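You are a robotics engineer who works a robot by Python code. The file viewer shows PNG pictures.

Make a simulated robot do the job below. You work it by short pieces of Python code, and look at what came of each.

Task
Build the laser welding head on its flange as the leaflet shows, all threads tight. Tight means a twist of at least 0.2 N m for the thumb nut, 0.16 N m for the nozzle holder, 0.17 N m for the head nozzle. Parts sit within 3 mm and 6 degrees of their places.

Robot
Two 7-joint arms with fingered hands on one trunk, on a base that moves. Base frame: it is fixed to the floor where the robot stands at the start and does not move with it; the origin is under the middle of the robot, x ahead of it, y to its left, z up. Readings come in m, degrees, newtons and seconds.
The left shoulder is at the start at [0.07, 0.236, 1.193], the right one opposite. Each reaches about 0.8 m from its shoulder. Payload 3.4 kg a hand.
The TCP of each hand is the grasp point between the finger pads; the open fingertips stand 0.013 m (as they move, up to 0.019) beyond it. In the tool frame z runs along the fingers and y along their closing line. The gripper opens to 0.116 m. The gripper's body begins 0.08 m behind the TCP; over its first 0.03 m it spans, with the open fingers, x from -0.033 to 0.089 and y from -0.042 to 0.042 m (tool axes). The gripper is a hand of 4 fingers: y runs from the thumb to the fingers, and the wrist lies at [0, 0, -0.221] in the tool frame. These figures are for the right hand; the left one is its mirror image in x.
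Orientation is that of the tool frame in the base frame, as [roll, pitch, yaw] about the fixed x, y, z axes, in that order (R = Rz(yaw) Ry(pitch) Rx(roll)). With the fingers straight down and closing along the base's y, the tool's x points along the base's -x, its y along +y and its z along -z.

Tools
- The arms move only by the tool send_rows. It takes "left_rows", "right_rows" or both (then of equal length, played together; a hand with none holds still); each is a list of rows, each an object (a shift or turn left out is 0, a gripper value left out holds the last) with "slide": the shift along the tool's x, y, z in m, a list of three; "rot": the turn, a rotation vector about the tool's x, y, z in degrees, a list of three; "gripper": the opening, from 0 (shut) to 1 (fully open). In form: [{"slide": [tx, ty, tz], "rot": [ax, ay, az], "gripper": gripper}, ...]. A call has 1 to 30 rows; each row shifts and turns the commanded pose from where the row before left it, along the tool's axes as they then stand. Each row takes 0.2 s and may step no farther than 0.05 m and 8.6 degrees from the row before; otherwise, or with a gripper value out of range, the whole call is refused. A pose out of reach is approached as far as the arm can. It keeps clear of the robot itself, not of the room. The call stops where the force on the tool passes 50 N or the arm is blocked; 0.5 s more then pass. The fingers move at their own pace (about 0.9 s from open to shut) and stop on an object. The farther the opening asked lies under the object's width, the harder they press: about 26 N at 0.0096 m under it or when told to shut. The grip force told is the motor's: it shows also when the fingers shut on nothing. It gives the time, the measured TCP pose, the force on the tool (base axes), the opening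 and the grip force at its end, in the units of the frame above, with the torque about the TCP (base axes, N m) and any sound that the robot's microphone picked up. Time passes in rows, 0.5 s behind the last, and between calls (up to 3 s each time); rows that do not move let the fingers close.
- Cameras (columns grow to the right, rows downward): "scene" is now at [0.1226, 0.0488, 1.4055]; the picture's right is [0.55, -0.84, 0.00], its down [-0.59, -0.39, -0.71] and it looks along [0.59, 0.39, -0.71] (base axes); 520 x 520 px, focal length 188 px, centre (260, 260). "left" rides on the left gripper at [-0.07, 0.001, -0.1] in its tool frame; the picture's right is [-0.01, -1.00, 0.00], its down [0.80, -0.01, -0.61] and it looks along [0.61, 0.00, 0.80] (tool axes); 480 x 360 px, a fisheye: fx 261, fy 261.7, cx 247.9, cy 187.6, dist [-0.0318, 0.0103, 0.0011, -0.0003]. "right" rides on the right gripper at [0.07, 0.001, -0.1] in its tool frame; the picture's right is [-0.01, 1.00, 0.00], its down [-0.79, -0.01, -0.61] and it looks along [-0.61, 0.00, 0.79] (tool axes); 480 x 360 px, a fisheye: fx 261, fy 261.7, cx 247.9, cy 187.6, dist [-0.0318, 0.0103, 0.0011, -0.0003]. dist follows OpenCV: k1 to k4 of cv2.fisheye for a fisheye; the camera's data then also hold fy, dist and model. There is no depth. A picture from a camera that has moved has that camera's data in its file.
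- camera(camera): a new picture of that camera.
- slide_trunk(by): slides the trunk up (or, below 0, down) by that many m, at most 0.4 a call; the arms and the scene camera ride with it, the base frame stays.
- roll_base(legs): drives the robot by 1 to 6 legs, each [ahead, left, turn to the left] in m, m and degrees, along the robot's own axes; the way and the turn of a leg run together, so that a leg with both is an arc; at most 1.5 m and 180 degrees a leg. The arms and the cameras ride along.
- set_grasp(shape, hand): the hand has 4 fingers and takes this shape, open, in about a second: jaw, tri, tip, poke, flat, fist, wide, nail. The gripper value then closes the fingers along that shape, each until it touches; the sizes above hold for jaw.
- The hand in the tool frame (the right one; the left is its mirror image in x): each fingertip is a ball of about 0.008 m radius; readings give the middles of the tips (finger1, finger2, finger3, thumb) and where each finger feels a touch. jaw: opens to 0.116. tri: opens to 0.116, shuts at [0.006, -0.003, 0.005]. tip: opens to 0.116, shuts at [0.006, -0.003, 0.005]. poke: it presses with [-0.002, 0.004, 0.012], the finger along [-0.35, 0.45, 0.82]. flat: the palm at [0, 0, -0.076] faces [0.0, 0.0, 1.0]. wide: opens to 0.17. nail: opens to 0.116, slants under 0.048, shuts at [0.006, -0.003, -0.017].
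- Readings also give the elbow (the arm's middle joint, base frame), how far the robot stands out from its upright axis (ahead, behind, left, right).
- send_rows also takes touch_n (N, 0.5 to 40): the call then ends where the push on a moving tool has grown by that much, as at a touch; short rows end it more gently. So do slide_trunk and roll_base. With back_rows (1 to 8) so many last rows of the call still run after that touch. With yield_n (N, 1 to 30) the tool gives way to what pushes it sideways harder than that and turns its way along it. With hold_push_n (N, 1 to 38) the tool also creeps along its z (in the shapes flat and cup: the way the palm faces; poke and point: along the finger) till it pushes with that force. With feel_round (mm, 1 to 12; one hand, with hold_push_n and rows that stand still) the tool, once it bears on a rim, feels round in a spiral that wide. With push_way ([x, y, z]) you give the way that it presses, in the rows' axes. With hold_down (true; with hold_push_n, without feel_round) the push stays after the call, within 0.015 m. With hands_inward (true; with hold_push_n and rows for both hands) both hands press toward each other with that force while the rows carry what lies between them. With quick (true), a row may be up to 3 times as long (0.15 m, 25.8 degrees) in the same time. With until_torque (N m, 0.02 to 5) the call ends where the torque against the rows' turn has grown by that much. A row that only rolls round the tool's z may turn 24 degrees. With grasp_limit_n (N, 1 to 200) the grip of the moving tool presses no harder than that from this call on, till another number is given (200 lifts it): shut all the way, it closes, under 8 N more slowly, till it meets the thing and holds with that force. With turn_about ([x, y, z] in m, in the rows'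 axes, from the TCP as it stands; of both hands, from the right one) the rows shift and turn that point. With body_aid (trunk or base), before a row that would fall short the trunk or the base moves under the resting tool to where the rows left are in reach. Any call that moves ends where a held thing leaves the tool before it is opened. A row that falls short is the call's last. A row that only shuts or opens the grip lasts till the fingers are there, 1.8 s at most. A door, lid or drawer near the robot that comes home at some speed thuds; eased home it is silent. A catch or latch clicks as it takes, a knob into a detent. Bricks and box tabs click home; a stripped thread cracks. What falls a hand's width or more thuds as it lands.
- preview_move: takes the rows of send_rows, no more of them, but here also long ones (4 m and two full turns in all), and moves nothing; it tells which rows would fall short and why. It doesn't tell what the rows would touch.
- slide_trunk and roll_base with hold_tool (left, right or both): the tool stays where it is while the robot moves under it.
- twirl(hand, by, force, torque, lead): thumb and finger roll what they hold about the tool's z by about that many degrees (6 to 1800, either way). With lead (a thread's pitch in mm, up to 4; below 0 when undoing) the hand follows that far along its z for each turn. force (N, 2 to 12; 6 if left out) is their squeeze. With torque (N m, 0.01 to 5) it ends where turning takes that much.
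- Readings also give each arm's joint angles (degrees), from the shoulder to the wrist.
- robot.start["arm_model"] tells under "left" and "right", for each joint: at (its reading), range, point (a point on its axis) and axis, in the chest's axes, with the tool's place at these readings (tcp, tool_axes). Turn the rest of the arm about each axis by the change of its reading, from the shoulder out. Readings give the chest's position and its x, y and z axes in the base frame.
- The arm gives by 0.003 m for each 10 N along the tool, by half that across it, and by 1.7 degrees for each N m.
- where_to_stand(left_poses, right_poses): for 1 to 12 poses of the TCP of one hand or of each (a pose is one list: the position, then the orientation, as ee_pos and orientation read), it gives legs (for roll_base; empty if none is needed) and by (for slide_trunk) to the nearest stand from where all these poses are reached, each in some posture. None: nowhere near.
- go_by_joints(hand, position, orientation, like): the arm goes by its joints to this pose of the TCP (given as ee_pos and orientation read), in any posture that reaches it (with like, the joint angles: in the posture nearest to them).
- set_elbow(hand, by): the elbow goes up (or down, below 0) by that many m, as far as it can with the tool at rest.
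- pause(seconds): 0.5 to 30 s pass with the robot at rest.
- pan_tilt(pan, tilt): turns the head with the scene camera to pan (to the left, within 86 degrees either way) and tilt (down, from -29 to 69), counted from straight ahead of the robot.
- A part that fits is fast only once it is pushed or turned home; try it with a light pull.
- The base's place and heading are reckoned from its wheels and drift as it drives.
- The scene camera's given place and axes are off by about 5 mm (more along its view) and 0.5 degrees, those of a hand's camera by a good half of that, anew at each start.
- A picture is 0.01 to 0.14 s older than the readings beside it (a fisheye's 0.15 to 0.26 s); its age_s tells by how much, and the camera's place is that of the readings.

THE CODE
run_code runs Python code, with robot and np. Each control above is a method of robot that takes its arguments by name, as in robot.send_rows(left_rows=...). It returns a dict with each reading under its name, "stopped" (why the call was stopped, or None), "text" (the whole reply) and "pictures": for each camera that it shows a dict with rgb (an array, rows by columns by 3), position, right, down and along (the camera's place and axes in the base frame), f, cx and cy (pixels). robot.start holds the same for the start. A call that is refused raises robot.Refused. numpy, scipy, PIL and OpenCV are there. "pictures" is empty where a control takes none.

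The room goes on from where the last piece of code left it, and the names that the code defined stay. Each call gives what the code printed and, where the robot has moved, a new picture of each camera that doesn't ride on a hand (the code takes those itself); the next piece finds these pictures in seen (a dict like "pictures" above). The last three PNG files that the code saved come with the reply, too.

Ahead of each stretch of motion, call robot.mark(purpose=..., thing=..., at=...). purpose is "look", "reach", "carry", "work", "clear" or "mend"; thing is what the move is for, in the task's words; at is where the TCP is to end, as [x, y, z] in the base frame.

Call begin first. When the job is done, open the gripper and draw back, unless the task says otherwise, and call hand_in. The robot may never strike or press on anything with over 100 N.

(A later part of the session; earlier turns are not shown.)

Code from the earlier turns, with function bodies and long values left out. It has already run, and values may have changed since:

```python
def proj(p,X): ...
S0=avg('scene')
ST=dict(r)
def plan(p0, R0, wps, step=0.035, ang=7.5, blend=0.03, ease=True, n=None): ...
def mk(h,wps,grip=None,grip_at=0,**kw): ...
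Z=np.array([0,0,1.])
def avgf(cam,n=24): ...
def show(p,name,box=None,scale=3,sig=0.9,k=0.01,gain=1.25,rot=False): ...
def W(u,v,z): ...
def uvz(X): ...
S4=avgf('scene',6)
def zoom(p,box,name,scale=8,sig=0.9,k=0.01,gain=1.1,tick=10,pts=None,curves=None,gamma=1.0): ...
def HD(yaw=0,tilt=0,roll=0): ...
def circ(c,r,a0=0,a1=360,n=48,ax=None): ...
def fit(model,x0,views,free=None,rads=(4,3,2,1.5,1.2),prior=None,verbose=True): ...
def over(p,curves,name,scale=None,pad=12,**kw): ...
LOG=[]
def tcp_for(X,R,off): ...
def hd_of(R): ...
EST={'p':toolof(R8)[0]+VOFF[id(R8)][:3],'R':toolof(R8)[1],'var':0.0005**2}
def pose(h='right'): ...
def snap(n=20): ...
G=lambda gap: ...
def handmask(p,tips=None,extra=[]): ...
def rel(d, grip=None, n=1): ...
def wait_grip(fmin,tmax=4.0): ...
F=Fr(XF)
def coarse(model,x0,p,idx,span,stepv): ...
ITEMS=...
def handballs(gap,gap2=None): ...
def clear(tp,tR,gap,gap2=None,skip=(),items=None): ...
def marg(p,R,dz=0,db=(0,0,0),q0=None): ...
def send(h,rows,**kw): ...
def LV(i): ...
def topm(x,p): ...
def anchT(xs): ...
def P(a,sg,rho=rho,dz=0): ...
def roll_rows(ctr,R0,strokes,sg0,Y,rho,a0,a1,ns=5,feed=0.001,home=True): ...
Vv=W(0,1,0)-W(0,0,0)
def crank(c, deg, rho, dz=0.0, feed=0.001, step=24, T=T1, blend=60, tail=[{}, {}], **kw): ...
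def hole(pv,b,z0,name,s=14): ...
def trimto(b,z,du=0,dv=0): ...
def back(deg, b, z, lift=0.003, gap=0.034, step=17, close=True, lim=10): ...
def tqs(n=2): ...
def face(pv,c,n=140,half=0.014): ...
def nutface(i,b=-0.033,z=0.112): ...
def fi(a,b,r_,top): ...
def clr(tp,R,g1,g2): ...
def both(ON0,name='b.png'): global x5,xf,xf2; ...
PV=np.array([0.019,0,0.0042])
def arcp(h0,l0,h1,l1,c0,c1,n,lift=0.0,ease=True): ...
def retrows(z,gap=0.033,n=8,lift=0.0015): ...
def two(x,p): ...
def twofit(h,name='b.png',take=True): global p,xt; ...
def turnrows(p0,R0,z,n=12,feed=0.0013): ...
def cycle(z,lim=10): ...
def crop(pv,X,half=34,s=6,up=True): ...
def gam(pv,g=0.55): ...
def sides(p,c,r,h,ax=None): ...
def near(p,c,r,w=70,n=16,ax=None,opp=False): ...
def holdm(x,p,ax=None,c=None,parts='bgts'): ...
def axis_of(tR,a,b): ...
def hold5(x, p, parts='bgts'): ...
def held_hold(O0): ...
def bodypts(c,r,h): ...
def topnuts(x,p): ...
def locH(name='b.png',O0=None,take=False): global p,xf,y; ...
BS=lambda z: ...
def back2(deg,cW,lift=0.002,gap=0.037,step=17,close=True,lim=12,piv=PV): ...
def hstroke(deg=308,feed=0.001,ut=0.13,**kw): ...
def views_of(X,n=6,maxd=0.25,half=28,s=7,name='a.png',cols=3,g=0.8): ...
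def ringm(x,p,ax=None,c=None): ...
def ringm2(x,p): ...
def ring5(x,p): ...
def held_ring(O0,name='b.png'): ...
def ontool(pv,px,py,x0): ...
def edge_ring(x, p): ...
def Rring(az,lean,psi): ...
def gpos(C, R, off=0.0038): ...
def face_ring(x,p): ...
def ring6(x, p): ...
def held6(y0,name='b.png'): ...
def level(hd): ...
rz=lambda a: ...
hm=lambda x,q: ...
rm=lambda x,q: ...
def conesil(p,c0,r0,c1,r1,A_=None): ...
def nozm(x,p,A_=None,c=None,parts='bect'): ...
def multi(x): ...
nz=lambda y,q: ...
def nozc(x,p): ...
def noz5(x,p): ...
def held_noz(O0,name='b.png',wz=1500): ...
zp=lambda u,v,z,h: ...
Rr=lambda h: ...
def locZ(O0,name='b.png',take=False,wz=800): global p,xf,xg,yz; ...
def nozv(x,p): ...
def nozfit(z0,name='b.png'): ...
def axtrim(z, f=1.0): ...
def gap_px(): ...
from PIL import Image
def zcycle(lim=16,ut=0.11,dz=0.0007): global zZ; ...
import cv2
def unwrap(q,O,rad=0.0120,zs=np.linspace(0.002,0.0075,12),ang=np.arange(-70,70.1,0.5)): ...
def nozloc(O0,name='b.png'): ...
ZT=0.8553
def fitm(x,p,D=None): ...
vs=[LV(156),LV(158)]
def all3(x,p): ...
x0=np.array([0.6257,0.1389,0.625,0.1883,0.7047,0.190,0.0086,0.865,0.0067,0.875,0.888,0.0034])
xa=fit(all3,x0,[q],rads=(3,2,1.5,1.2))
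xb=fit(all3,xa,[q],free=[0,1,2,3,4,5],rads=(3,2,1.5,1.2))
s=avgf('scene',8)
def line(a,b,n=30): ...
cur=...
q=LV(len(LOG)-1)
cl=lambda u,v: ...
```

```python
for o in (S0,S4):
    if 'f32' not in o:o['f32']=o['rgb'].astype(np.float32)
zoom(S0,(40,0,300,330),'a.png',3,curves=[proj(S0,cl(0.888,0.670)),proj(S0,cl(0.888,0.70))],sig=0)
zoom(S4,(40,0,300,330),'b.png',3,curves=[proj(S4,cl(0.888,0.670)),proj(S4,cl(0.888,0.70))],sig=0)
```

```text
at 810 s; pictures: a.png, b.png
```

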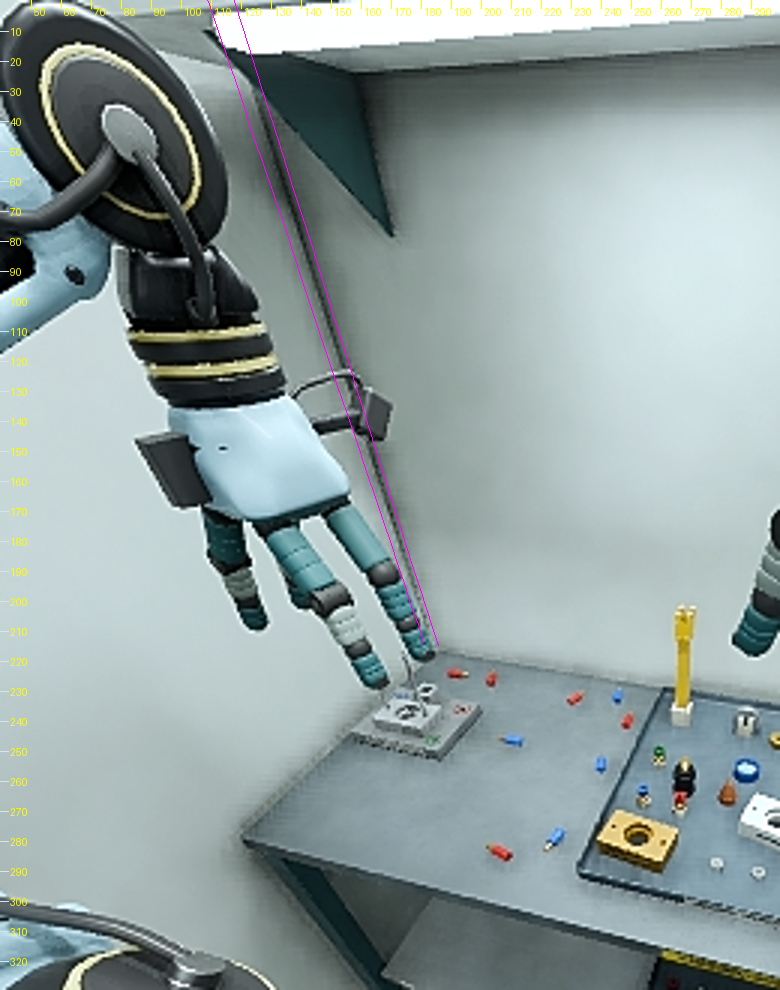

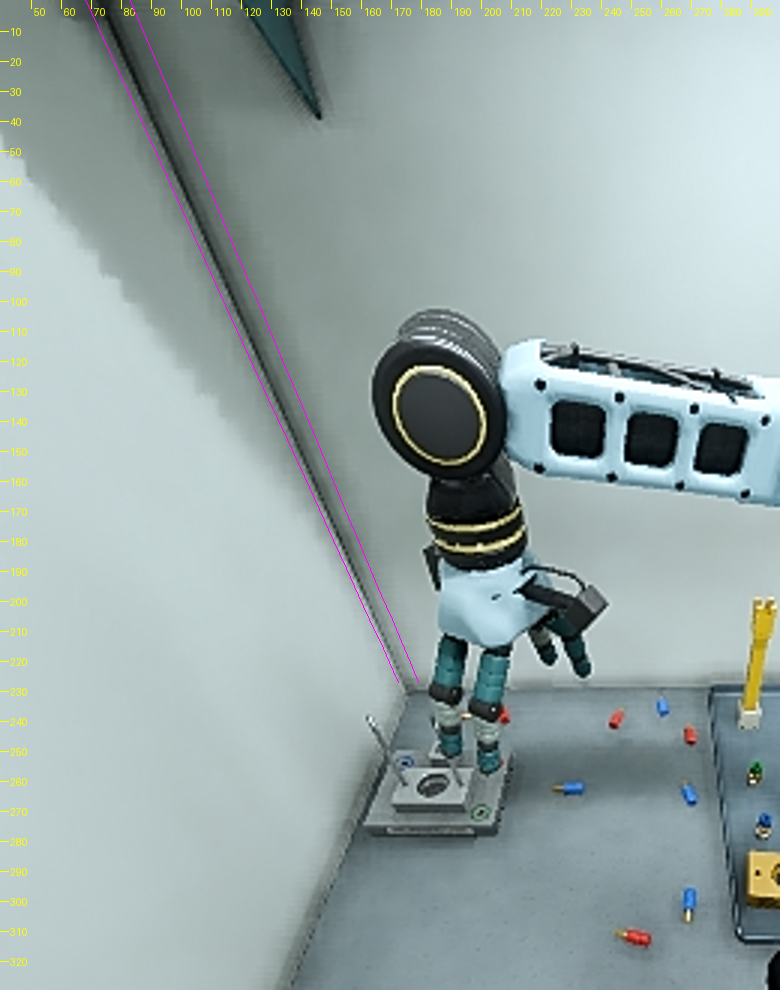

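```python
L=line((0.888,0.672,0.86),(0.888,0.672,1.1),12)
for i in range(len(LOG)):
    try:q=LV(i)
    except Exception: continue
    c=proj(q,L);ok=(c[:,0]>10)&(c[:,0]<470)&(c[:,1]>5)&(c[:,1]<300)&((L-q['position'])@q['along']>0)&(np.hypot(c[:,0]-248,c[:,1]-188)<255)
    m=handmask(q);ok&=~m[np.clip(c[:,1].astype(int),0,359),np.clip(c[:,0].astype(int),0,479)]
    if ok.sum()>=7: print(i,ok.sum(),np.round(uvz(q['position']),3),np.round(hd_of(q['tR'])[:2]),end=' | ')
```

```text
50 7 [0.67  0.507 1.066] [90. -0.] | 51 7 [0.671 0.506 1.055] [90. -0.] | 64 8 [0.673 0.506 1.089] [89. -0.] | 65 8 [0.671 0.506 1.082] [89. -0.] | 84 11 [0.671 0.463 1.102] [89. 15.] | 85 10 [0.671 0.464 1.095] [89. 15.] | 86 10 [0.67  0.464 1.094] [89. 15.] | 87 10 [0.67  0.465 1.095] [89. 15.] | 88 8 [0.67  0.466 1.092] [89. 15.] | 93 8 [0.672 0.53  1.102] [89. 15.] | 94 8 [0.672 0.53  1.102] [89. 15.] | 95 8 [0.671 0.53  1.095] [89. 15.] | 96 8 [0.67  0.532 1.093] [89. 15.] | 97 8 [0.67  0.532 1.092] [89. 15.] | 101 7 [0.672 0.476 1.114] [90.  8.] | 102 7 [0.671 0.477 1.098] [90.  8.] | 103 7 [0.671 0.477 1.098] [90.  8.] | 155 11 [0.647 0.517 1.066] [75. 28.] | 188 7 [0.696 0.291 0.898] [66. 45.] |
at 810 s; pictures: none, as the robot has not moved
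```

```python
for i,nm in ((84,'a.png'),(155,'b.png'),(188,'c.png')):
    q=LV(i);cs=[proj(q,line((0.888,v,0.851),(0.888,v,1.12))) for v in (0.670,0.690)]+[proj(q,line((0.6,0.670,0.851),(0.888,0.670,0.851))),proj(q,line((0.888,0.4,0.851),(0.888,0.670,0.851)))]
    zoom(q,(0,0,480,360),nm,2,curves=cs)
```

```text
at 810 s; pictures: a.png, b.png, c.png
```

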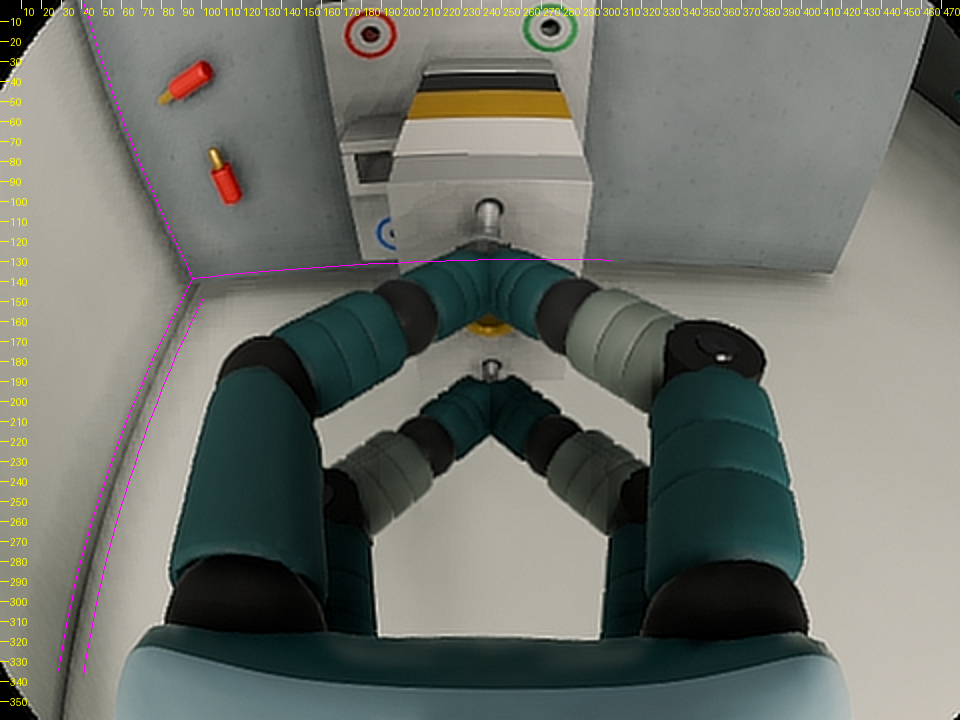

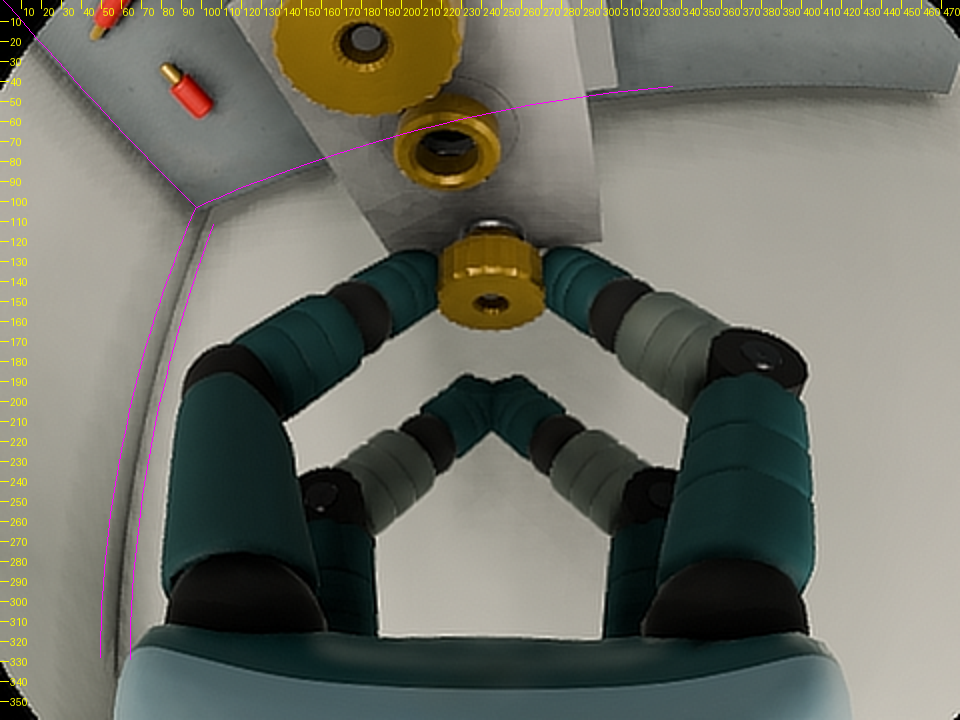

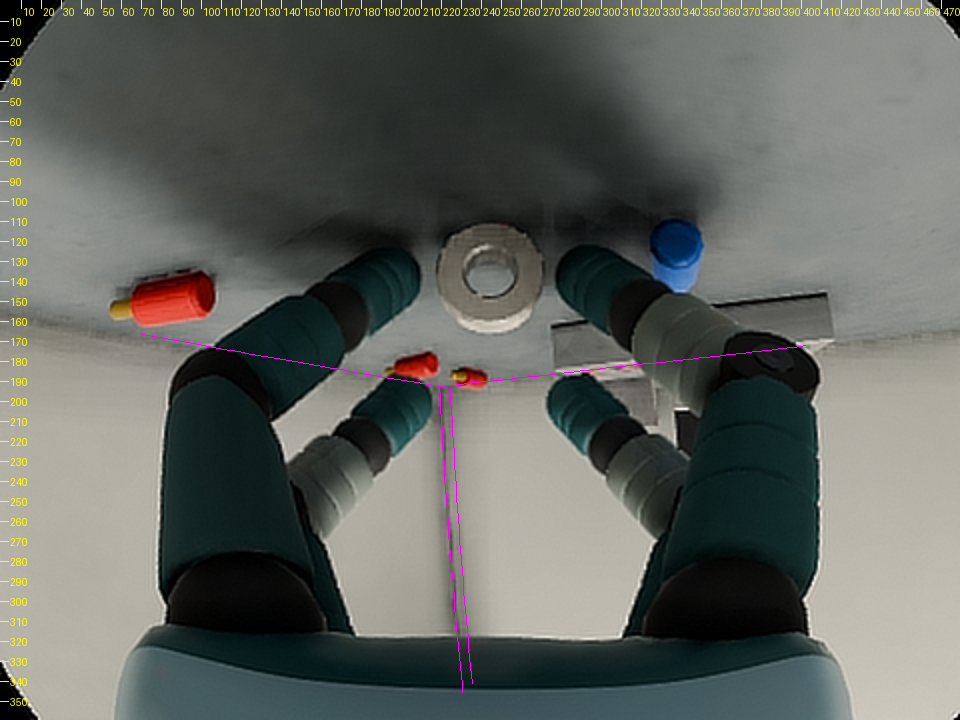

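```python
FA=np.array([F(1,0,0)-F(0,0,0),F(0,1,0)-F(0,0,0),Z]).T;FO=F(0,0,0)
toF=lambda X:(np.asarray(X)-FO)@FA
def dbox(P,lo,hi):
    d=np.maximum(np.array(lo)-P,P-np.array(hi));return np.linalg.norm(np.maximum(d,0),axis=-1)+np.minimum(d.max(-1),0)
def dcyl(P,a,b,r_,z0,z1):
    d=np.stack([np.hypot(P[...,0]-a,P[...,1]-b)-r_,np.maximum(z0-P[...,2],P[...,2]-z1)],-1);return np.linalg.norm(np.maximum(d,0),axis=-1)+np.minimum(d.max(-1),0)
PORT={'G':(-0.026,-0.057),'R':(0.052,-0.057),'B':(0.052,0.057)}
PLACED=[]
def envF(X):
    P=toF(X);w=uvz(X)
    o={'stack':dbox(P,(-.0272,-.0422,-.03),(.0272,.0422,.0935)),'fplate':dbox(P,(-.0452,-.075,-.05),(.075,.075,-.02)),'sock':dbox(P,(.038,-.014,-.03),(.066,.014,.006)),
       'nuts':np.minimum(dcyl(P,0,.033,.013,0,.112),dcyl(P,0,-.033,.013,0,.112)),'noz':np.minimum(dcyl(P,0,0,.0147,0,.156),dcyl(P,0,0,.008,0,.18)),
       'wallL':0.681-w[...,1],'wallB':0.892-w[...,0],'table':w[...,2]-0.853}
    for k in PLACED:
        if k in PORT:o['fit'+k]=dcyl(P,*PORT[k],0.008,-.02,0.002)
    if 'arm' in PLACED:o['armF']=dbox(P,(.040,-.012,0),(.064,.012,.175))
    return o
def clrF(tp,tR,gN,gF,skip=(),n=2):
    hb=handballs(gN,gF);o={k:(v-hb[:,3]).min() for k,v in envF(tp+hb[:,:3]@tR.T).items() if k not in skip};ks=sorted(o,key=o.get)[:n];return [(k,round(o[k]*1e3,1)) for k in ks]
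FAR_=np.array([-0.019,0,0.0042])
res={}
for nm,(a,b) in PORT.items():
    X=F(a,b,-0.020+0.0160);out=[]
    for pair,off,gs in (('N',PV,(0.018,0.018)),('F',FAR_,(0.018,0.018))):
        for h in range(-180,180,5):
            for ln in range(-60,76,5):
                R=HD(h,ln);tp=tcp_for(X,R,off);c=clrF(tp,R,*gs,skip=('fplate',) if abs(ln)<1 else ())
                out.append((c[0][1],pair,h,ln,c))
    out.sort(key=lambda t:-t[0]);res[nm]=out
    print(nm)
    for o in out[:14]:print('  ',o[1:])
```

```text
G
   ('F', 65, 10, [('fplate', np.float64(7.2)), ('stack', np.float64(8.1))])
   ('F', 70, 5, [('fplate', np.float64(7.2)), ('nuts', np.float64(7.4))])
   ('F', 70, 10, [('fplate', np.float64(7.2)), ('stack', np.float64(9.3))])
   ('F', 75, 5, [('fplate', np.float64(7.2)), ('nuts', np.float64(7.7))])
   ('F', 75, 10, [('fplate', np.float64(7.2)), ('nuts', np.float64(9.0))])
   ('F', 75, 15, [('fplate', np.float64(7.2)), ('nuts', np.float64(9.3))])
   ('F', 80, 10, [('nuts', np.float64(7.2)), ('fplate', np.float64(7.2))])
   ('F', 80, 15, [('fplate', np.float64(7.2)), ('nuts', np.float64(7.6))])
   ('F', 65, 5, [('nuts', np.float64(7.1)), ('fplate', np.float64(7.2))])
   ('F', 65, 15, [('fplate', np.float64(7.0)), ('stack', np.float64(8.1))])
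   ('F', 70, 15, [('fplate', np.float64(7.0)), ('stack', np.float64(9.3))])
   ('F', 60, 5, [('nuts', np.float64(6.9)), ('stack', np.float64(7.0))])
   ('F', 60, 10, [('stack', np.float64(6.9)), ('fplate', np.float64(7.2))])
   ('F', 60, 15, [('stack', np.float64(6.9)), ('fplate', np.float64(7.2))])
R
   ('F', 125, 0, [('nuts', np.float64(17.7)), ('sock', np.float64(18.6))])
   ('F', 120, 0, [('stack', np.float64(17.5)), ('nuts', np.float64(18.8))])
   ('F', 130, 0, [('sock', np.float64(16.2)), ('nuts', np.float64(16.8))])
   ('F', 115, 0, [('stack', np.float64(15.7)), ('nuts', np.float64(19.1))])
   ('F', 135, 0, [('sock', np.float64(13.6)), ('nuts', np.float64(16.0))])
   ('F', 110, 0, [('stack', np.float64(13.3)), ('nuts', np.float64(15.7))])
   ('F', 140, 0, [('sock', np.float64(11.3)), ('nuts', np.float64(15.3))])
   ('F', 105, 0, [('stack', np.float64(10.8)), ('nuts', np.float64(12.0))])
   ('F', 145, 0, [('sock', np.float64(9.2)), ('nuts', np.float64(14.9))])
   ('F', 100, 0, [('nuts', np.float64(8.1)), ('stack', np.float64(8.3))])
   ('F', 150, 0, [('sock', np.float64(7.5)), ('nuts', np.float64(14.6))])
   ('N', -90, -25, [('fplate', np.float64(7.3)), ('stack', np.float64(8.6))])
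   ('F', 90, 25, [('fplate', np.float64(7.3)), ('stack', np.float64(8.6))])
   ('N', -90, -20, [('fplate', np.float64(7.2)), ('stack', np.float64(8.4))])
B
   ('N', -25, -15, [('fplate', np.float64(-1.7)), ('wallL', np.float64(-1.4))])
   ('F', 155, 15, [('fplate', np.float64(-1.7)), ('wallL', np.float64(-1.4))])
   ('N', -25, -10, [('wallL', np.float64(-2.8)), ('stack', np.float64(-0.4))])
   ('N', -20, -20, [('fplate', np.float64(-2.8)), ('wallL', np.float64(-2.7))])
   ('F', 155, 10, [('wallL', np.float64(-2.8)), ('stack', np.float64(-0.4))])
   ('F', 160, 20, [('fplate', np.float64(-2.8)), ('wallL', np.float64(-2.7))])
   ('N', -20, -15, [('wallL', np.float64(-3.7)), ('fplate', np.float64(-0.1))])
   ('F', 160, 15, [('wallL', np.float64(-3.7)), ('fplate', np.float64(-0.1))])
   ('N', -30, -15, [('sock', np.float64(-4.1)), ('fplate', np.float64(-2.6))])
   ('N', -25, -5, [('wallL', np.float64(-4.1)), ('stack', np.float64(-3.3))])
   ('F', 150, 15, [('sock', np.float64(-4.1)), ('fplate', np.float64(-2.6))])
   ('F', 155, 5, [('wallL', np.float64(-4.1)), ('stack', np.float64(-3.3))])
   ('N', -30, -10, [('stack', np.float64(-4.2)), ('sock', np.float64(-3.7))])
   ('N', -15, -25, [('wallL', np.float64(-4.2)), ('wallB', np.float64(-2.6))])
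at 810 s; pictures: none, as the robot has not moved
```

```python
from PIL import ImageDraw
def rect_plane(q,xp,name,balls=None,y0=-0.075,y1=0.075,z0=-0.085,z1=0.02,sc=7000):
    ys=np.arange(y0,y1,1/sc);zs=np.arange(z0,z1,1/sc);Y,Zz=np.meshgrid(ys,zs)
    P=np.stack([np.full(Y.size,xp),Y.ravel(),Zz.ravel()],1);xy=proj(q,q['tp']+P@q['tR'].T).astype(np.float32)
    im=cv2.remap(np.clip(255*(q['f32']/255.)**0.6,0,255).astype(np.uint8),xy[:,0].reshape(Y.shape),xy[:,1].reshape(Y.shape),cv2.INTER_CUBIC);I=Image.fromarray(im);D=ImageDraw.Draw(I)
    for y in np.arange(-0.07,0.071,0.01):D.line([((y-y0)*sc,0),((y-y0)*sc,im.shape[0])],fill=(255,255,0),width=1);D.text(((y-y0)*sc+2,2),f'{y*1e3:.0f}',fill=(255,255,255))
    for z in np.arange(-0.08,0.021,0.01):D.line([(0,(z-z0)*sc),(im.shape[1],(z-z0)*sc)],fill=(255,255,0),width=1);D.text((2,(z-z0)*sc+2),f'{z*1e3:.0f}',fill=(255,255,255))
    if balls is not None:
        for b in balls:
            if abs(b[0]-xp)<0.002:D.ellipse([(b[1]-b[3]-y0)*sc,(b[2]-b[3]-z0)*sc,(b[1]+b[3]-y0)*sc,(b[2]+b[3]-z0)*sc],outline=(255,0,255))
    I.save(name)
q=LV(84);print(q['raw']['st']['right_fingertips'] if 'raw' in q else q['st']['right_fingertips'])
rect_plane(q,0.019,'a.png',handballs(0.0))
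q=LV(len(LOG)-1);print(ST['right_fingertips'])
rect_plane(q,0.019,'b.png',handballs(0.0164))
```

```text
[[0.019, 0.005, 0.002], [-0.0191, 0.0036, 0.0025], [-0.0186, -0.0036, 0.0025], [0.0175, -0.005, 0.0012]]
[[0.0189, 0.0159, 0.0042], [-0.0191, 0.0034, 0.0028], [-0.0184, -0.0066, 0.0037], [0.0187, -0.0166, 0.0039]]
at 810 s; pictures: a.png, b.png
```

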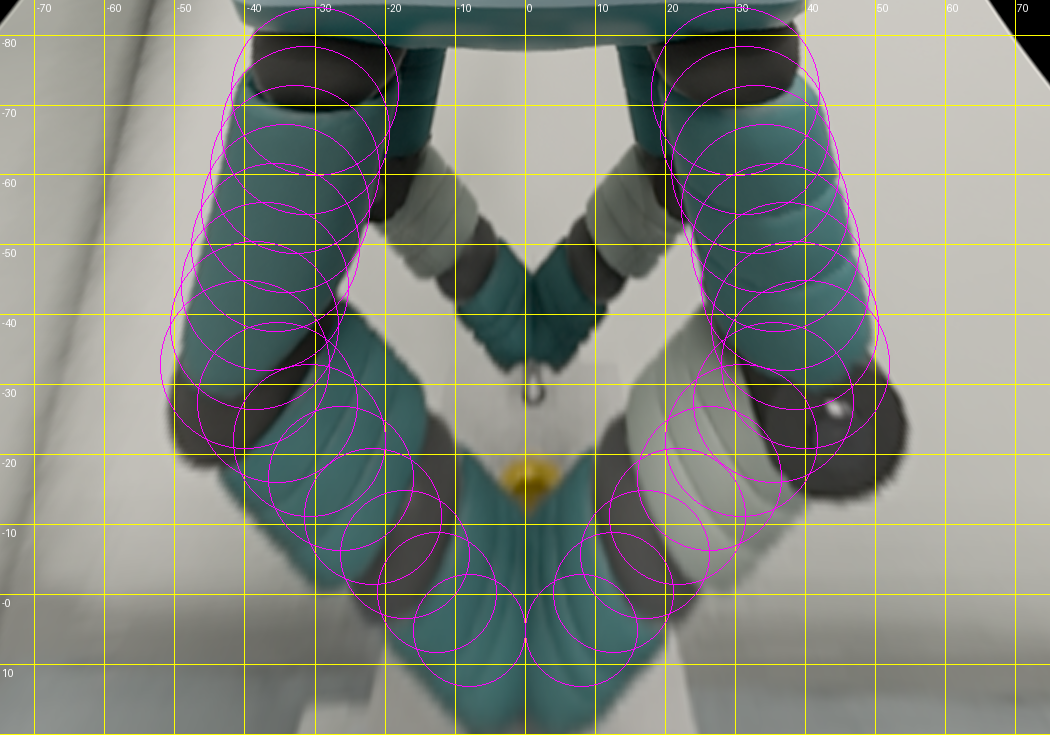

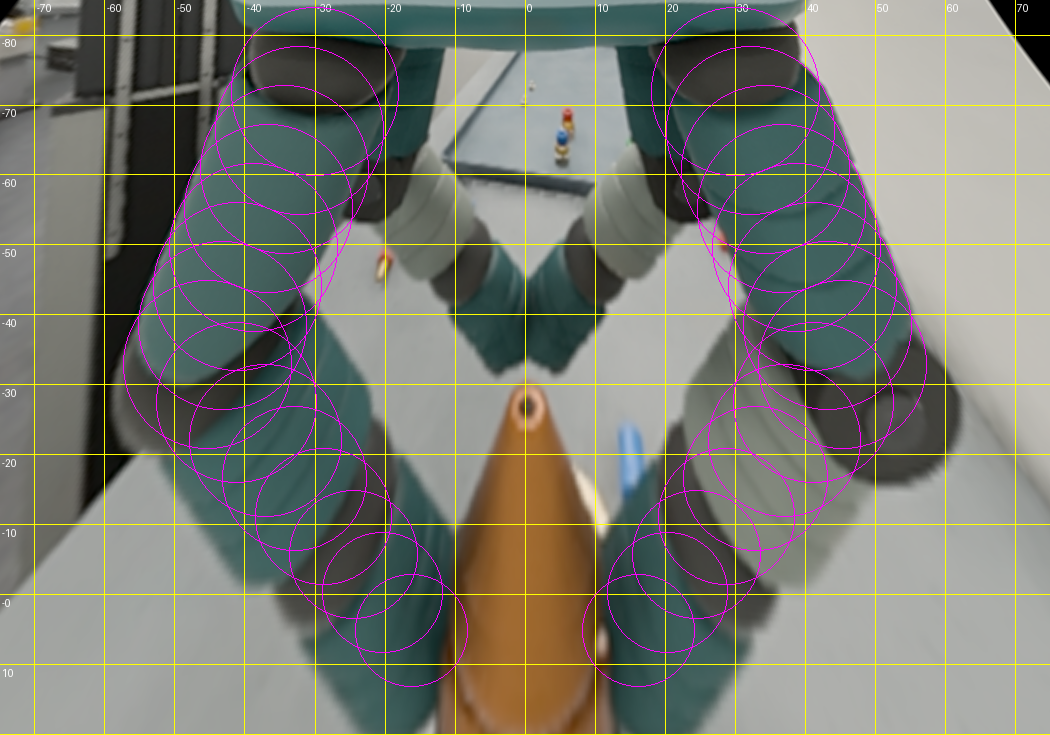

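```python
def handballs(gap,gap2=None):
    o=[]
    for x,g in ((0.019,gap),(-0.019,gap if gap2 is None else gap2)):
        yt=g/2+0.008;yk=np.interp(yt,[0.004,0.016,0.021,0.033,0.039,0.066],[0.0388,0.046,0.0490,0.056,0.058,0.059])
        for s in (-1,1):
            t=np.array([x,s*yt,0.005]);k=np.array([x,s*yk,-0.033]);b=np.array([x,s*0.029,-0.076])
            for f in np.linspace(0,1,10): o.append([*(t*(1-f)+k*f),0.0083+0.003*f]);o.append([*(k*(1-f)+b*f),0.0113])
    for y in (-.016,0,.016):
        for x in (-.007,.007):
            for z in (-0.102,-0.125): o.append([x,y,z,0.027])
    o+=[[0.072,0,-0.1,0.02],[0.05,0,-0.115,0.012],[-0.038,0,-0.125,0.014],[0,0,-0.165,0.04],[0,0,-0.221,0.06]]
    return np.array(o)
def score(X,pair,h,ln,ro,up=0.0,n=3):
    off=PV if pair=='N' else FAR_;R=HD(h,ln,ro);tp=tcp_for(X,R,off)
    g=(0.010,-0.005) if pair=='N' else (-0.005,0.010)
    a=clrF(tp,R,*g,n=n);b=clrF(tp+Z*up,R,0.016,0.016,n=n);return min(a[0][1],b[0][1]),a,b
X=F(*PORT['B'],-0.020+0.0170);out=[]
for h in np.arange(-42,-10,2):
    for ln in np.arange(-30,-3,2):
        for ro in (0,-4,4,-8,8):
            s_=score(X,'N',h,ln,ro);out.append((s_[0],h,ln,ro,s_[1],s_[2]))
out.sort(key=lambda t:-t[0])
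for ro in (0,-4,4,-8,8):
    for o in [o for o in out if o[3]==ro][:3]:print(o[:4],[(k,float(v)) for k,v in o[4]],[(k,float(v)) for k,v in o[5]])
```

```text
(np.float64(-0.6), np.int64(-26), np.int64(-14), 0) [('wallL', 1.1), ('fplate', 2.2), ('stack', 2.6)] [('fplate', -0.6), ('wallL', -0.5), ('sock', -0.2)]
(np.float64(-1.1), np.int64(-26), np.int64(-12), 0) [('wallL', 0.5), ('stack', 1.5), ('fplate', 3.3)] [('wallL', -1.1), ('sock', -0.2), ('stack', 0.7)]
(np.float64(-1.3), np.int64(-24), np.int64(-16), 0) [('wallL', 0.7), ('fplate', 1.6), ('sock', 4.7)] [('fplate', -1.3), ('wallL', -1.0), ('sock', 1.7)]
(np.float64(-1.6), np.int64(-30), np.int64(-14), -4) [('wallL', 0.6), ('fplate', 1.4), ('stack', 1.6)] [('sock', -1.6), ('wallL', -1.0), ('fplate', -0.1)]
(np.float64(-1.6), np.int64(-28), np.int64(-16), -4) [('wallL', 0.0), ('fplate', 0.8), ('sock', 3.6)] [('wallL', -1.6), ('fplate', -1.2), ('sock', -0.2)]
(np.float64(-1.8), np.int64(-30), np.int64(-16), -4) [('fplate', 0.3), ('wallL', 1.1), ('sock', 2.1)] [('sock', -1.8), ('fplate', -1.4), ('wallL', -0.4)]
(np.float64(0.0), np.int64(-24), np.int64(-12), 4) [('stack', 1.4), ('wallL', 2.4), ('sock', 3.2)] [('sock', 0.0), ('fplate', 0.2), ('stack', 0.7)]
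(np.float64(-0.1), np.int64(-22), np.int64(-12), 4) [('wallL', 1.5), ('nuts', 2.4), ('stack', 3.0)] [('wallL', -0.1), ('fplate', 0.7), ('sock', 1.7)]
(np.float64(-0.4), np.int64(-24), np.int64(-10), 4) [('stack', 0.3), ('wallL', 1.8), ('nuts', 2.7)] [('stack', -0.4), ('sock', -0.1), ('wallL', 0.2)]
(np.float64(-1.7), np.int64(-32), np.int64(-18), -8) [('fplate', -1.1), ('wallL', 0.4), ('sock', 2.2)] [('fplate', -1.7), ('sock', -1.6), ('wallL', -1.2)]
(np.float64(-1.8), np.int64(-32), np.int64(-16), -8) [('wallL', -0.2), ('fplate', 0.1), ('sock', 2.2)] [('sock', -1.8), ('wallL', -1.7), ('fplate', -0.4)]
(np.float64(-2.3), np.int64(-32), np.int64(-14), -8) [('wallL', -0.7), ('fplate', 1.3), ('stack', 2.2)] [('wallL', -2.3), ('sock', -2.0), ('fplate', 0.9)]
(np.float64(-0.6), np.int64(-12), np.int64(-20), 8) [('stack', 0.4), ('sock', 0.6), ('wallL', 2.2)] [('sock', -0.6), ('fplate', -0.4), ('stack', 0.4)]
(np.float64(-1.0), np.int64(-14), np.int64(-18), 8) [('stack', -1.0), ('nuts', 0.7), ('sock', 0.9)] [('stack', -1.0), ('fplate', -0.4), ('sock', -0.3)]
(np.float64(-1.0), np.int64(-12), np.int64(-22), 8) [('sock', 0.3), ('fplate', 1.7), ('stack', 2.5)] [('fplate', -1.0), ('sock', -0.8), ('wallL', 0.7)]
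at 810 s; pictures: none, as the robot has not moved
```

```python
fm=lambda c:[(k,float(v)) for k,v in c]
for nm in 'GR':
    X=F(*PORT[nm],-0.020+0.0170)
    for pair,hs,ls in (('N',range(-150,-40,5),range(-35,1,3)),('F',range(40,140,5),range(0,30,3))):
        out=[]
        for h in hs:
            for ln in ls:
                off=PV if pair=='N' else FAR_;R=HD(h,ln);tp=tcp_for(X,R,off)
                c=clrF(tp,R,0.02,0.02,n=3);c2=[t for t in c if t[0]!='fplate']
                out.append((min(c2[0][1],dict(c).get('fplate',99)+4),h,ln,c,tp,R))
        out.sort(key=lambda t:-t[0]);print(nm,pair)
        for o in out[:5]:print('  ',o[1:3],fm(o[3]),marg(o[4],o[5]),marg(o[4],o[5],dz=-0.08)[0])
```

```text
G N
   (-120, -29) [('fplate', 4.5), ('nuts', 6.4), ('stack', 7.0)] (43, array([  2.,  20., -12.,  99.,  18., -67.,  95.])) 34
   (-115, -29) [('fplate', 3.4), ('nuts', 6.3), ('stack', 7.6)] (46, array([  3.,  24., -13.,  98.,  23., -65.,  91.])) 34
   (-110, -29) [('fplate', 2.9), ('nuts', 6.2), ('stack', 7.6)] (47, array([  4.,  27., -15.,  97.,  29., -64.,  86.])) 35
   (-105, -29) [('fplate', 3.0), ('nuts', 6.0), ('table', 7.6)] (48, array([  5.,  30., -16.,  96.,  34., -63.,  81.])) 37
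   (-120, -32) [('fplate', 3.8), ('table', 5.9), ('stack', 7.0)] (42, array([ -1.,  19., -10., 100.,  17., -63.,  94.])) 32
G F
   (70, 9) [('fplate', 7.9), ('stack', 9.7), ('nuts', 10.3)] (46, array([ 45.,  45., -66.,  85.,  57., -69., -72.])) 40
   (70, 12) [('fplate', 7.9), ('stack', 9.6), ('nuts', 10.3)] (49, array([ 42.,  47., -64.,  88.,  55., -66., -72.])) 42
   (70, 15) [('fplate', 7.4), ('stack', 9.6), ('nuts', 10.2)] (52, array([ 39.,  48., -62.,  90.,  53., -63., -71.])) 44
   (70, 18) [('fplate', 6.3), ('stack', 9.6), ('nuts', 10.2)] (52, array([ 36.,  49., -60.,  92.,  50., -60., -70.])) 42
   (70, 6) [('fplate', 7.9), ('nuts', 9.5), ('stack', 9.7)] (44, array([ 48.,  44., -69.,  82.,  60., -71., -73.])) 38
R N
   (-80, -20) [('fplate', 5.7), ('stack', 9.6), ('table', 13.0)] (46, array([ 33.,  36., -31.,  63.,  60., -69.,  43.])) 43
   (-85, -17) [('fplate', 7.9), ('stack', 9.4), ('nuts', 14.7)] (45, array([ 34.,  36., -34.,  65.,  57., -70.,  52.])) 42
   (-45, -26) [('fplate', 5.4), ('table', 9.4), ('stack', 13.8)] (-2, array([ 58.,  20., -23.,  11.,  58., -76., -19.])) 33
   (-85, -26) [('fplate', 5.6), ('stack', 9.3), ('table', 9.4)] (50, array([ 26.,  35., -23.,  67.,  59., -65.,  45.])) 46
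   (-85, -23) [('fplate', 6.5), ('stack', 9.3), ('table', 11.2)] (48, array([ 28.,  36., -27.,  67.,  58., -67.,  47.])) 45
R F
   (105, 3) [('fplate', 7.9), ('stack', 12.5), ('nuts', 14.8)] (-20, array([ 71., -18., 101.,  53., -82., -66., 172.])) -14
   (105, 6) [('fplate', 7.9), ('stack', 12.6), ('nuts', 16.5)] (-3, array([ 72., -18., 103.,  55., -79., -66., 172.])) -4
   (105, 9) [('fplate', 7.9), ('stack', 12.6), ('nuts', 18.0)] (3, array([ 73., -17., 106.,  56., -77., -65., 169.])) 1
   (110, 3) [('fplate', 7.9), ('stack', 14.1), ('nuts', 18.6)] (0, array([ 69., -17.,  97.,  51., -79., -68., 172.])) -11
   (110, 6) [('fplate', 7.9), ('stack', 14.2), ('nuts', 20.1)] (3, array([ 70., -17., 100.,  53., -77., -67., 169.])) 0
at 810 s; pictures: none, as the robot has not moved
```

```python
FIT={'R':(0.6262,0.1392),'B':(0.6253,0.1892),'G':(0.7057,0.1906)}
for k,nm in (('R','fitR'),('B','fitB'),('G','fitG')):ITEMS[nm]=[(*FIT[k],0.0075,0.888)]
for k in ('washA','washB'):print(ITEMS[k])
ITEMS['holderS']=list(ITEMS['holderS'])+[fi(0,0,0.0125,0.156),fi(0,0,0.007,0.180)]
ZG=0.8873-0.0050
Rg=HD(25,10);tg=tcp_for(W(*FIT['G'],ZG),Rg,FAR_)
p0,R0=pose()
w1=(p0-Vv*0.045+Z*0.004,R0)
w2=(W(0.668,0.33,1.00),HD(-35,8))
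w3=(tg+Z*0.04,Rg);w4=(tg,Rg)
wps=[w1,w2,w3,w4]
rows=mk('right',wps,step=0.04,ang=8.2,blend=0.03)
print(len(rows),robot.preview_move(right_rows=rows[:30])['text'][:150])
ps=plan(p0,R0,wps,step=0.04,ang=8.2,blend=0.03)
for a,b in ps:print(np.round(uvz(a),3),round(hd_of(b)[0]),fm(clear(a,b,0.036,skip=('holderS',) if np.linalg.norm(a-p0)<0.0 else ())))
```

```text
[(0.552, 0.0715, 0.005, 0.868)]
[(0.5527, 0.022, 0.005, 0.868)]
20 every row is in reach
right fingertips at the last pose, as now bent (base frame): [[0.585, 0.375, 0.874], [0.622, 0.39, 0.882], [0.628, 0.383, 0.881]
[0.67  0.539 1.05 ] -102 [('holderS', 7.9), ('wallL', 31.6)]
[0.67  0.508 1.05 ] -100 [('holderS', 32.3), ('nutR', 35.8)]
[0.669 0.485 1.045] -92 [('nutR', 40.2), ('holderS', 47.9)]
[0.669 0.464 1.039] -84 [('holderS', 47.0), ('nutR', 48.3)]
[0.669 0.443 1.033] -76 [('holderS', 55.7), ('nutR', 60.8)]
[0.669 0.422 1.026] -69 [('holderS', 72.4), ('nutR', 75.8)]
[0.669 0.4   1.02 ] -61 [('nutR', 89.3), ('holderS', 94.4)]
[0.668 0.379 1.014] -53 [('nutR', 101.0), ('plate', 110.7)]
[0.668 0.358 1.008] -45 [('nutR', 114.5), ('plate', 123.7)]
[0.668 0.336 1.002] -37 [('nutR', 130.3), ('rimL', 138.1)]
[0.67  0.317 0.993] -30 [('rimL', 122.3), ('fitG', 129.2)]
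[0.672 0.297 0.983] -22 [('rimL', 106.3), ('fitG', 109.0)]
[0.675 0.278 0.973] -14 [('rimL', 90.0), ('fitG', 90.0)]
[0.678 0.259 0.963] -6 [('fitG', 72.4), ('fitB', 74.3)]
[0.68  0.24  0.953] 2 [('fitG', 57.0), ('fitB', 59.8)]
[0.683 0.221 0.943] 9 [('fitG', 44.9), ('fitB', 51.3)]
[0.685 0.202 0.933] 17 [('fitG', 35.1), ('fitB', 46.3)]
[0.688 0.185 0.919] 25 [('fitG', 25.0), ('fitB', 29.2)]
[0.688 0.182 0.896] 25 [('fitG', 11.1), ('fitB', 19.4)]
[0.688 0.182 0.883] 25 [('fitG', 10.2), ('rimL', 14.3)]
at 810 s; pictures: scene
```

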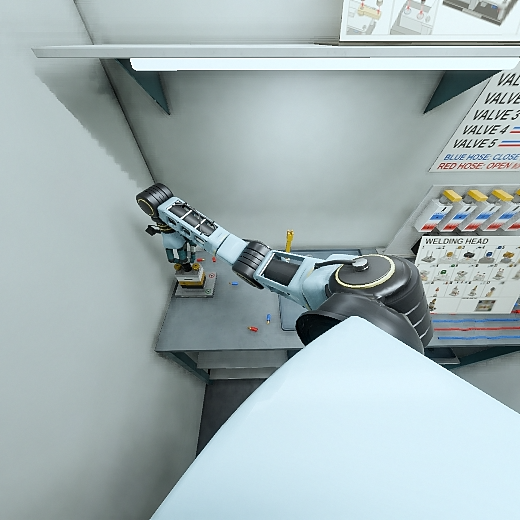

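```python
robot.mark(purpose='clear',thing='head nozzle',at=w1[0].tolist())
r=send('right',[{'gripper':G(0.036)}])
print(r['right_fingertips'])
robot.mark(purpose='reach',thing='green fitting',at=tg.tolist())
r=send('right',mk('right',wps,step=0.04,ang=8.2,blend=0.03)+[{},{}])
p=snap();show(p,'a.png',None,2)
FDm=np.array([0.0090,0.8651,0.00693,0.8761,0.8873,0.00293])
def cupm(x,q):
    D=FDm.copy();c=W(x[0],x[1],x[2]);rc,hc,rb,z1,z2,ri=D
    return near(q,c+Z*ZT,rc,70,14)+near(q,c+Z*hc,rc,70,14)+near(q,c+Z*z1,rb,60,10)+[circ(c+Z*z2,rb,n=28),circ(c+Z*z2,ri,n=14)]+sides(q,c+Z*(z1+0.001),rb,z2-z1-0.002)
def loccup(k,name='b.png',span=0.004):
    p['mask']=handmask(p);x=coarse(cupm,[*FIT[k],0],p,[0,1,2],[span,span,0.003],[0.0005]*3)
    x=fit(cupm,x,[p],rads=(2,1.5,1.2),prior=lambda x:np.array([x[2]*300]));o=p['tR'].T@(W(x[0],x[1],0.8873+x[2])-p['tp'])
    print('cup',(x*1e3).round(2),'top in tool',(o*1e3).round(2));over(p,cupm(x,p),name,pad=22);return x
xc=loccup('G')
```

```text
t=811.3 stop=None F=[-0.1, -0.7, -0.1] T=[0.01, 0.0, 0.01] gap=0.0379 gf=0.1 J=[51.2, 11.0, -18.6, 64.9, 21.8, -115.4, 74.4] elb=[0.53 0.32 1.18]
   n 1 tcp [0.6696 0.558  1.0487] inn [0.6 1.5 1.4] hd [-1.0188e+02  3.6800e+00 -1.0000e-02] tips [[18.9, 27.6, 4.3], [-19.1, 26.3, 4.8], [-18.4, -24.6, 3.7], [19.1, -26.0, 4.1]]
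   left_mean force : [0.08, -0.03, 0.06]
   right_mean force : [-0.43, -0.44, -0.4]
[[0.0189, 0.0276, 0.0043], [-0.0191, 0.0263, 0.0048], [-0.0184, -0.0246, 0.0037], [0.0191, -0.026, 0.0041]]
t=816.6 stop=None F=[0.1, 0.0, -0.8] T=[0.02, 0.01, -0.01] gap=0.0378 gf=0.2 J=[4.5, 98.4, -57.7, 110.4, 62.6, -31.5, -30.6] elb=[0.57 0.01 1.35]
   n 22 tcp [0.6883 0.1836 0.8832] inn [0.3 1.9 0.1] hd [24.7   9.99  0.17] tips [[18.9, 27.6, 4.3], [-19.1, 26.3, 4.8], [-18.9, -25.6, 3.6], [19.1, -26.0, 4.1]]
   left_mean force : [0.13, 0.11, -0.1]
   right_mean force : [-0.17, -0.15, -0.2]
  med|res| 0.2 n 80 / 96
cup [ 7.0563e+02  1.9051e+02 -3.9000e-01] top in tool [-19.01  -1.    -0.4 ]
at 817 s; pictures: scene, a.png, b.png
```

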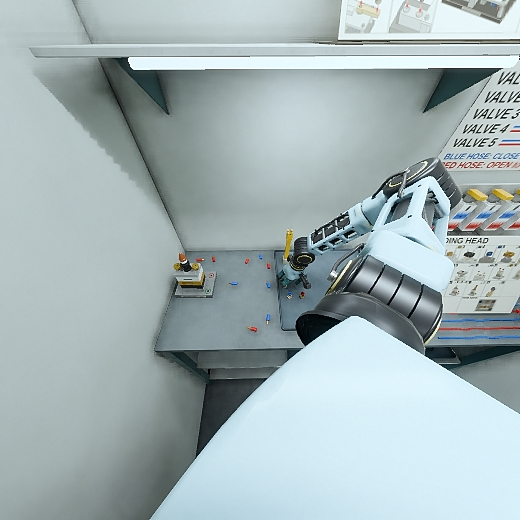

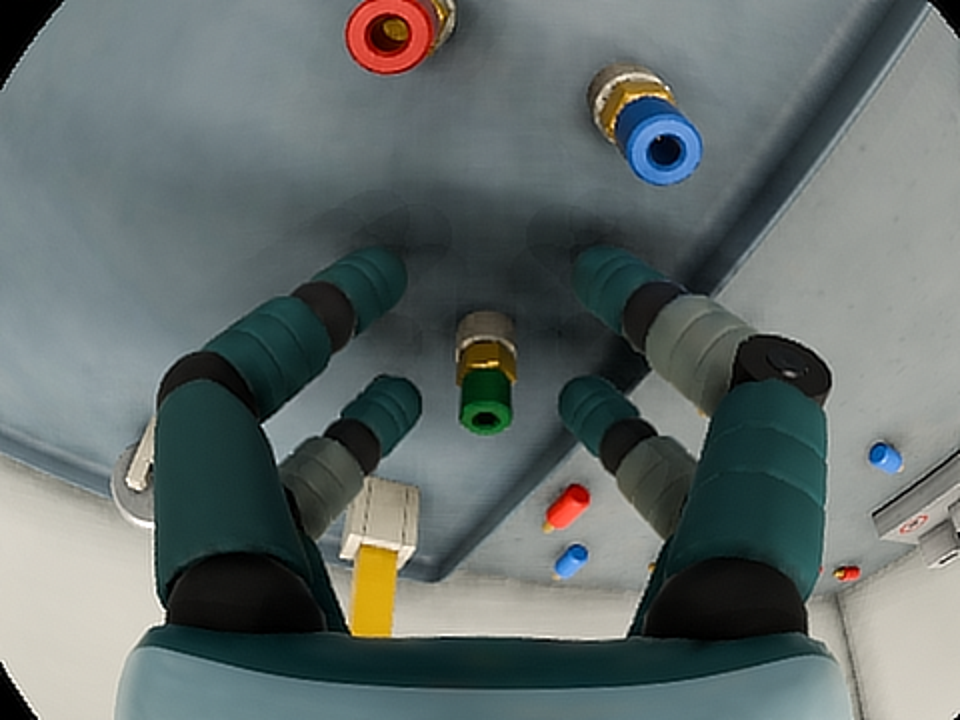

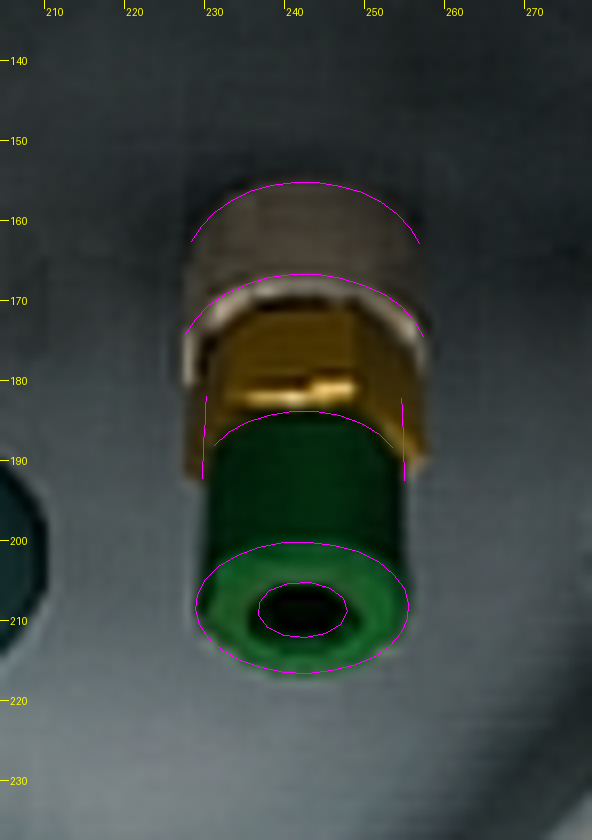

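```python
def cupm(x,q):
    D=FDm.copy();c=W(x[0],x[1],x[2]);rc,hc,rb,z1,z2,ri=D
    return near(q,c+Z*ZT,rc,70,14)+near(q,c+Z*hc,rc,70,14)+near(q,c+Z*z1,rb,60,10)+[circ(c+Z*z2,rb,n=28),circ(c+Z*z2,0.0033,n=14)]+sides(q,c+Z*(z2-0.002),rb,0.007)
xc=loccup('G')
def pinch_fit(xc,off,depth=0.0050,lim=14):
    X=W(xc[0],xc[1],0.8873+xc[2]-depth);d=X-(EST['p']+EST['R']@off);print('trim',(uvz(d)*1e3).round(2))
    r=send('right',rel(d)+[{},{'gripper':0.0},{},{}],grasp_limit_n=lim);wait_grip(lim*0.8,2);return r
r=pinch_fit(xc,FAR_+np.array([0,-0.0002,0]))
p=snap();show(p,'a.png',(190,120,300,235),8)
```

```text
med|res| 0.23 n 90 / 96
cup [ 7.0591e+02  1.9065e+02 -7.0000e-01] top in tool [-19.26  -0.99  -0.04]
trim [-0.1  -0.93 -0.78]
t=819.5 stop=None F=[0.7, -0.5, -0.5] T=[-0.03, -0.02, -0.03] gap=0.0011 gf=14.1 J=[4.5, 98.3, -57.8, 110.2, 62.6, -31.4, -30.7] elb=[0.57 0.01 1.35]
   n 5 tcp [0.6883 0.1831 0.8827] inn [0.3 0.9 0.7] hd [24.71  9.98  0.15] tips [[19.4, 5.9, 4.0], [-18.9, 11.9, 4.6], [-19.2, -10.2, 5.3], [19.3, -4.2, 2.9]]
   left_mean force : [-0.03, -0.02, -0.11]
   right_mean force : [0.04, -0.14, -0.09]
   right_touch : [None, [-0.0193, 0.007, 0.0042], [-0.0183, -0.0059, 0.0053], None]
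  grip 14.1 gap 0.0011 t 0.0 tips [[19.4, 5.9, 4.0], [-18.9, 11.9, 4.6], [-19.2, -10.2, 5.3], [19.3, -4.2, 2.9]] touch [None, [-0.0193, 0.007, 0.0042], [-0.0183, -0.0059, 0.0053], None] F [0.7, -0.5, -0.5]
at 820 s; pictures: scene, b.png, a.png
```

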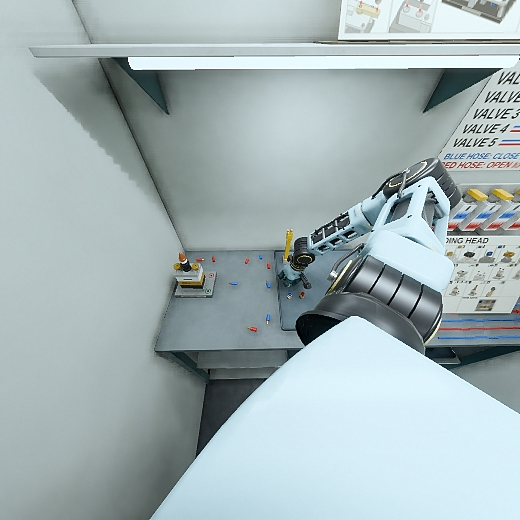

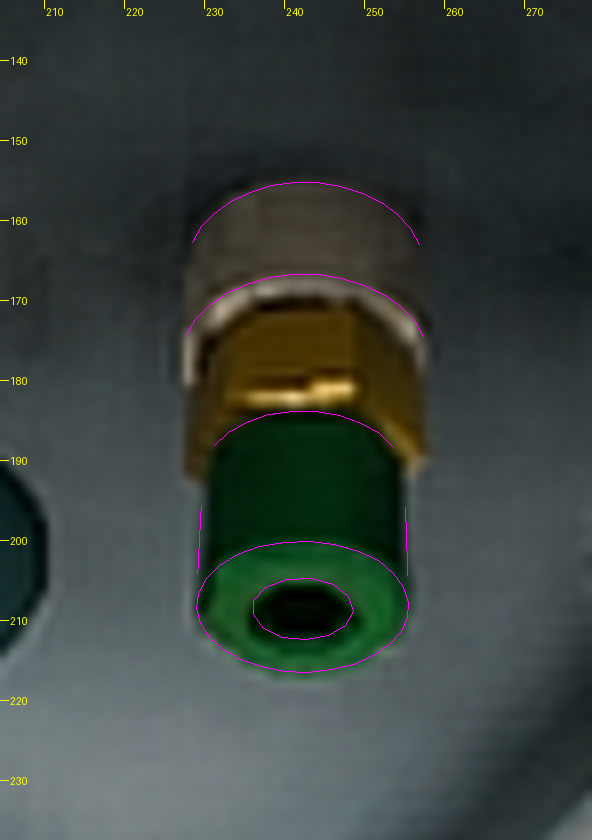

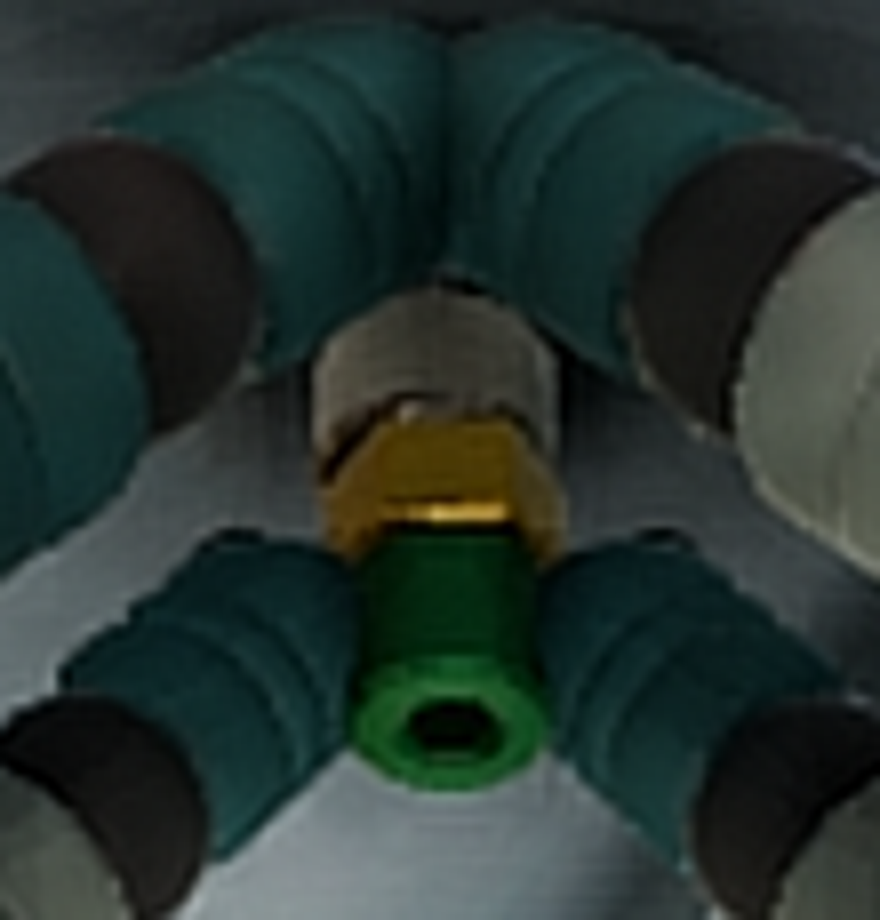

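```python
robot.mark(purpose='carry',thing='green fitting',at=tcp_for(F(*PORT['G'],-0.003),HD(70,10),FAR_).tolist())
r=send('right',[{'slide':(EST['R'].T@(Z*dz)).tolist()} for dz in (0.003,0.005,0.008,0.012,0.008)]+[{}])
p=snap();show(p,'a.png',(200,130,290,230),10,gain=1.8)
```

```text
t=821.0 stop=None F=[-1.1, 0.0, -0.4] T=[0.01, 0.0, 0.0] gap=0.0011 gf=14.3 J=[5.5, 105.4, -57.2, 115.5, 67.9, -31.1, -32.2] elb=[0.57 0.01 1.38]
   n 6 tcp [0.6882 0.1831 0.9185] inn [-0.2  0.  -0.7] hd [24.7   9.96  0.14] tips [[19.4, 5.9, 4.0], [-18.9, 11.9, 4.6], [-19.2, -10.2, 5.3], [19.3, -4.2, 2.9]]
   right_touch : [None, [-0.019, 0.0075, 0.0037], [-0.0182, -0.0059, 0.0042], None]
at 821 s; pictures: scene, a.png
```

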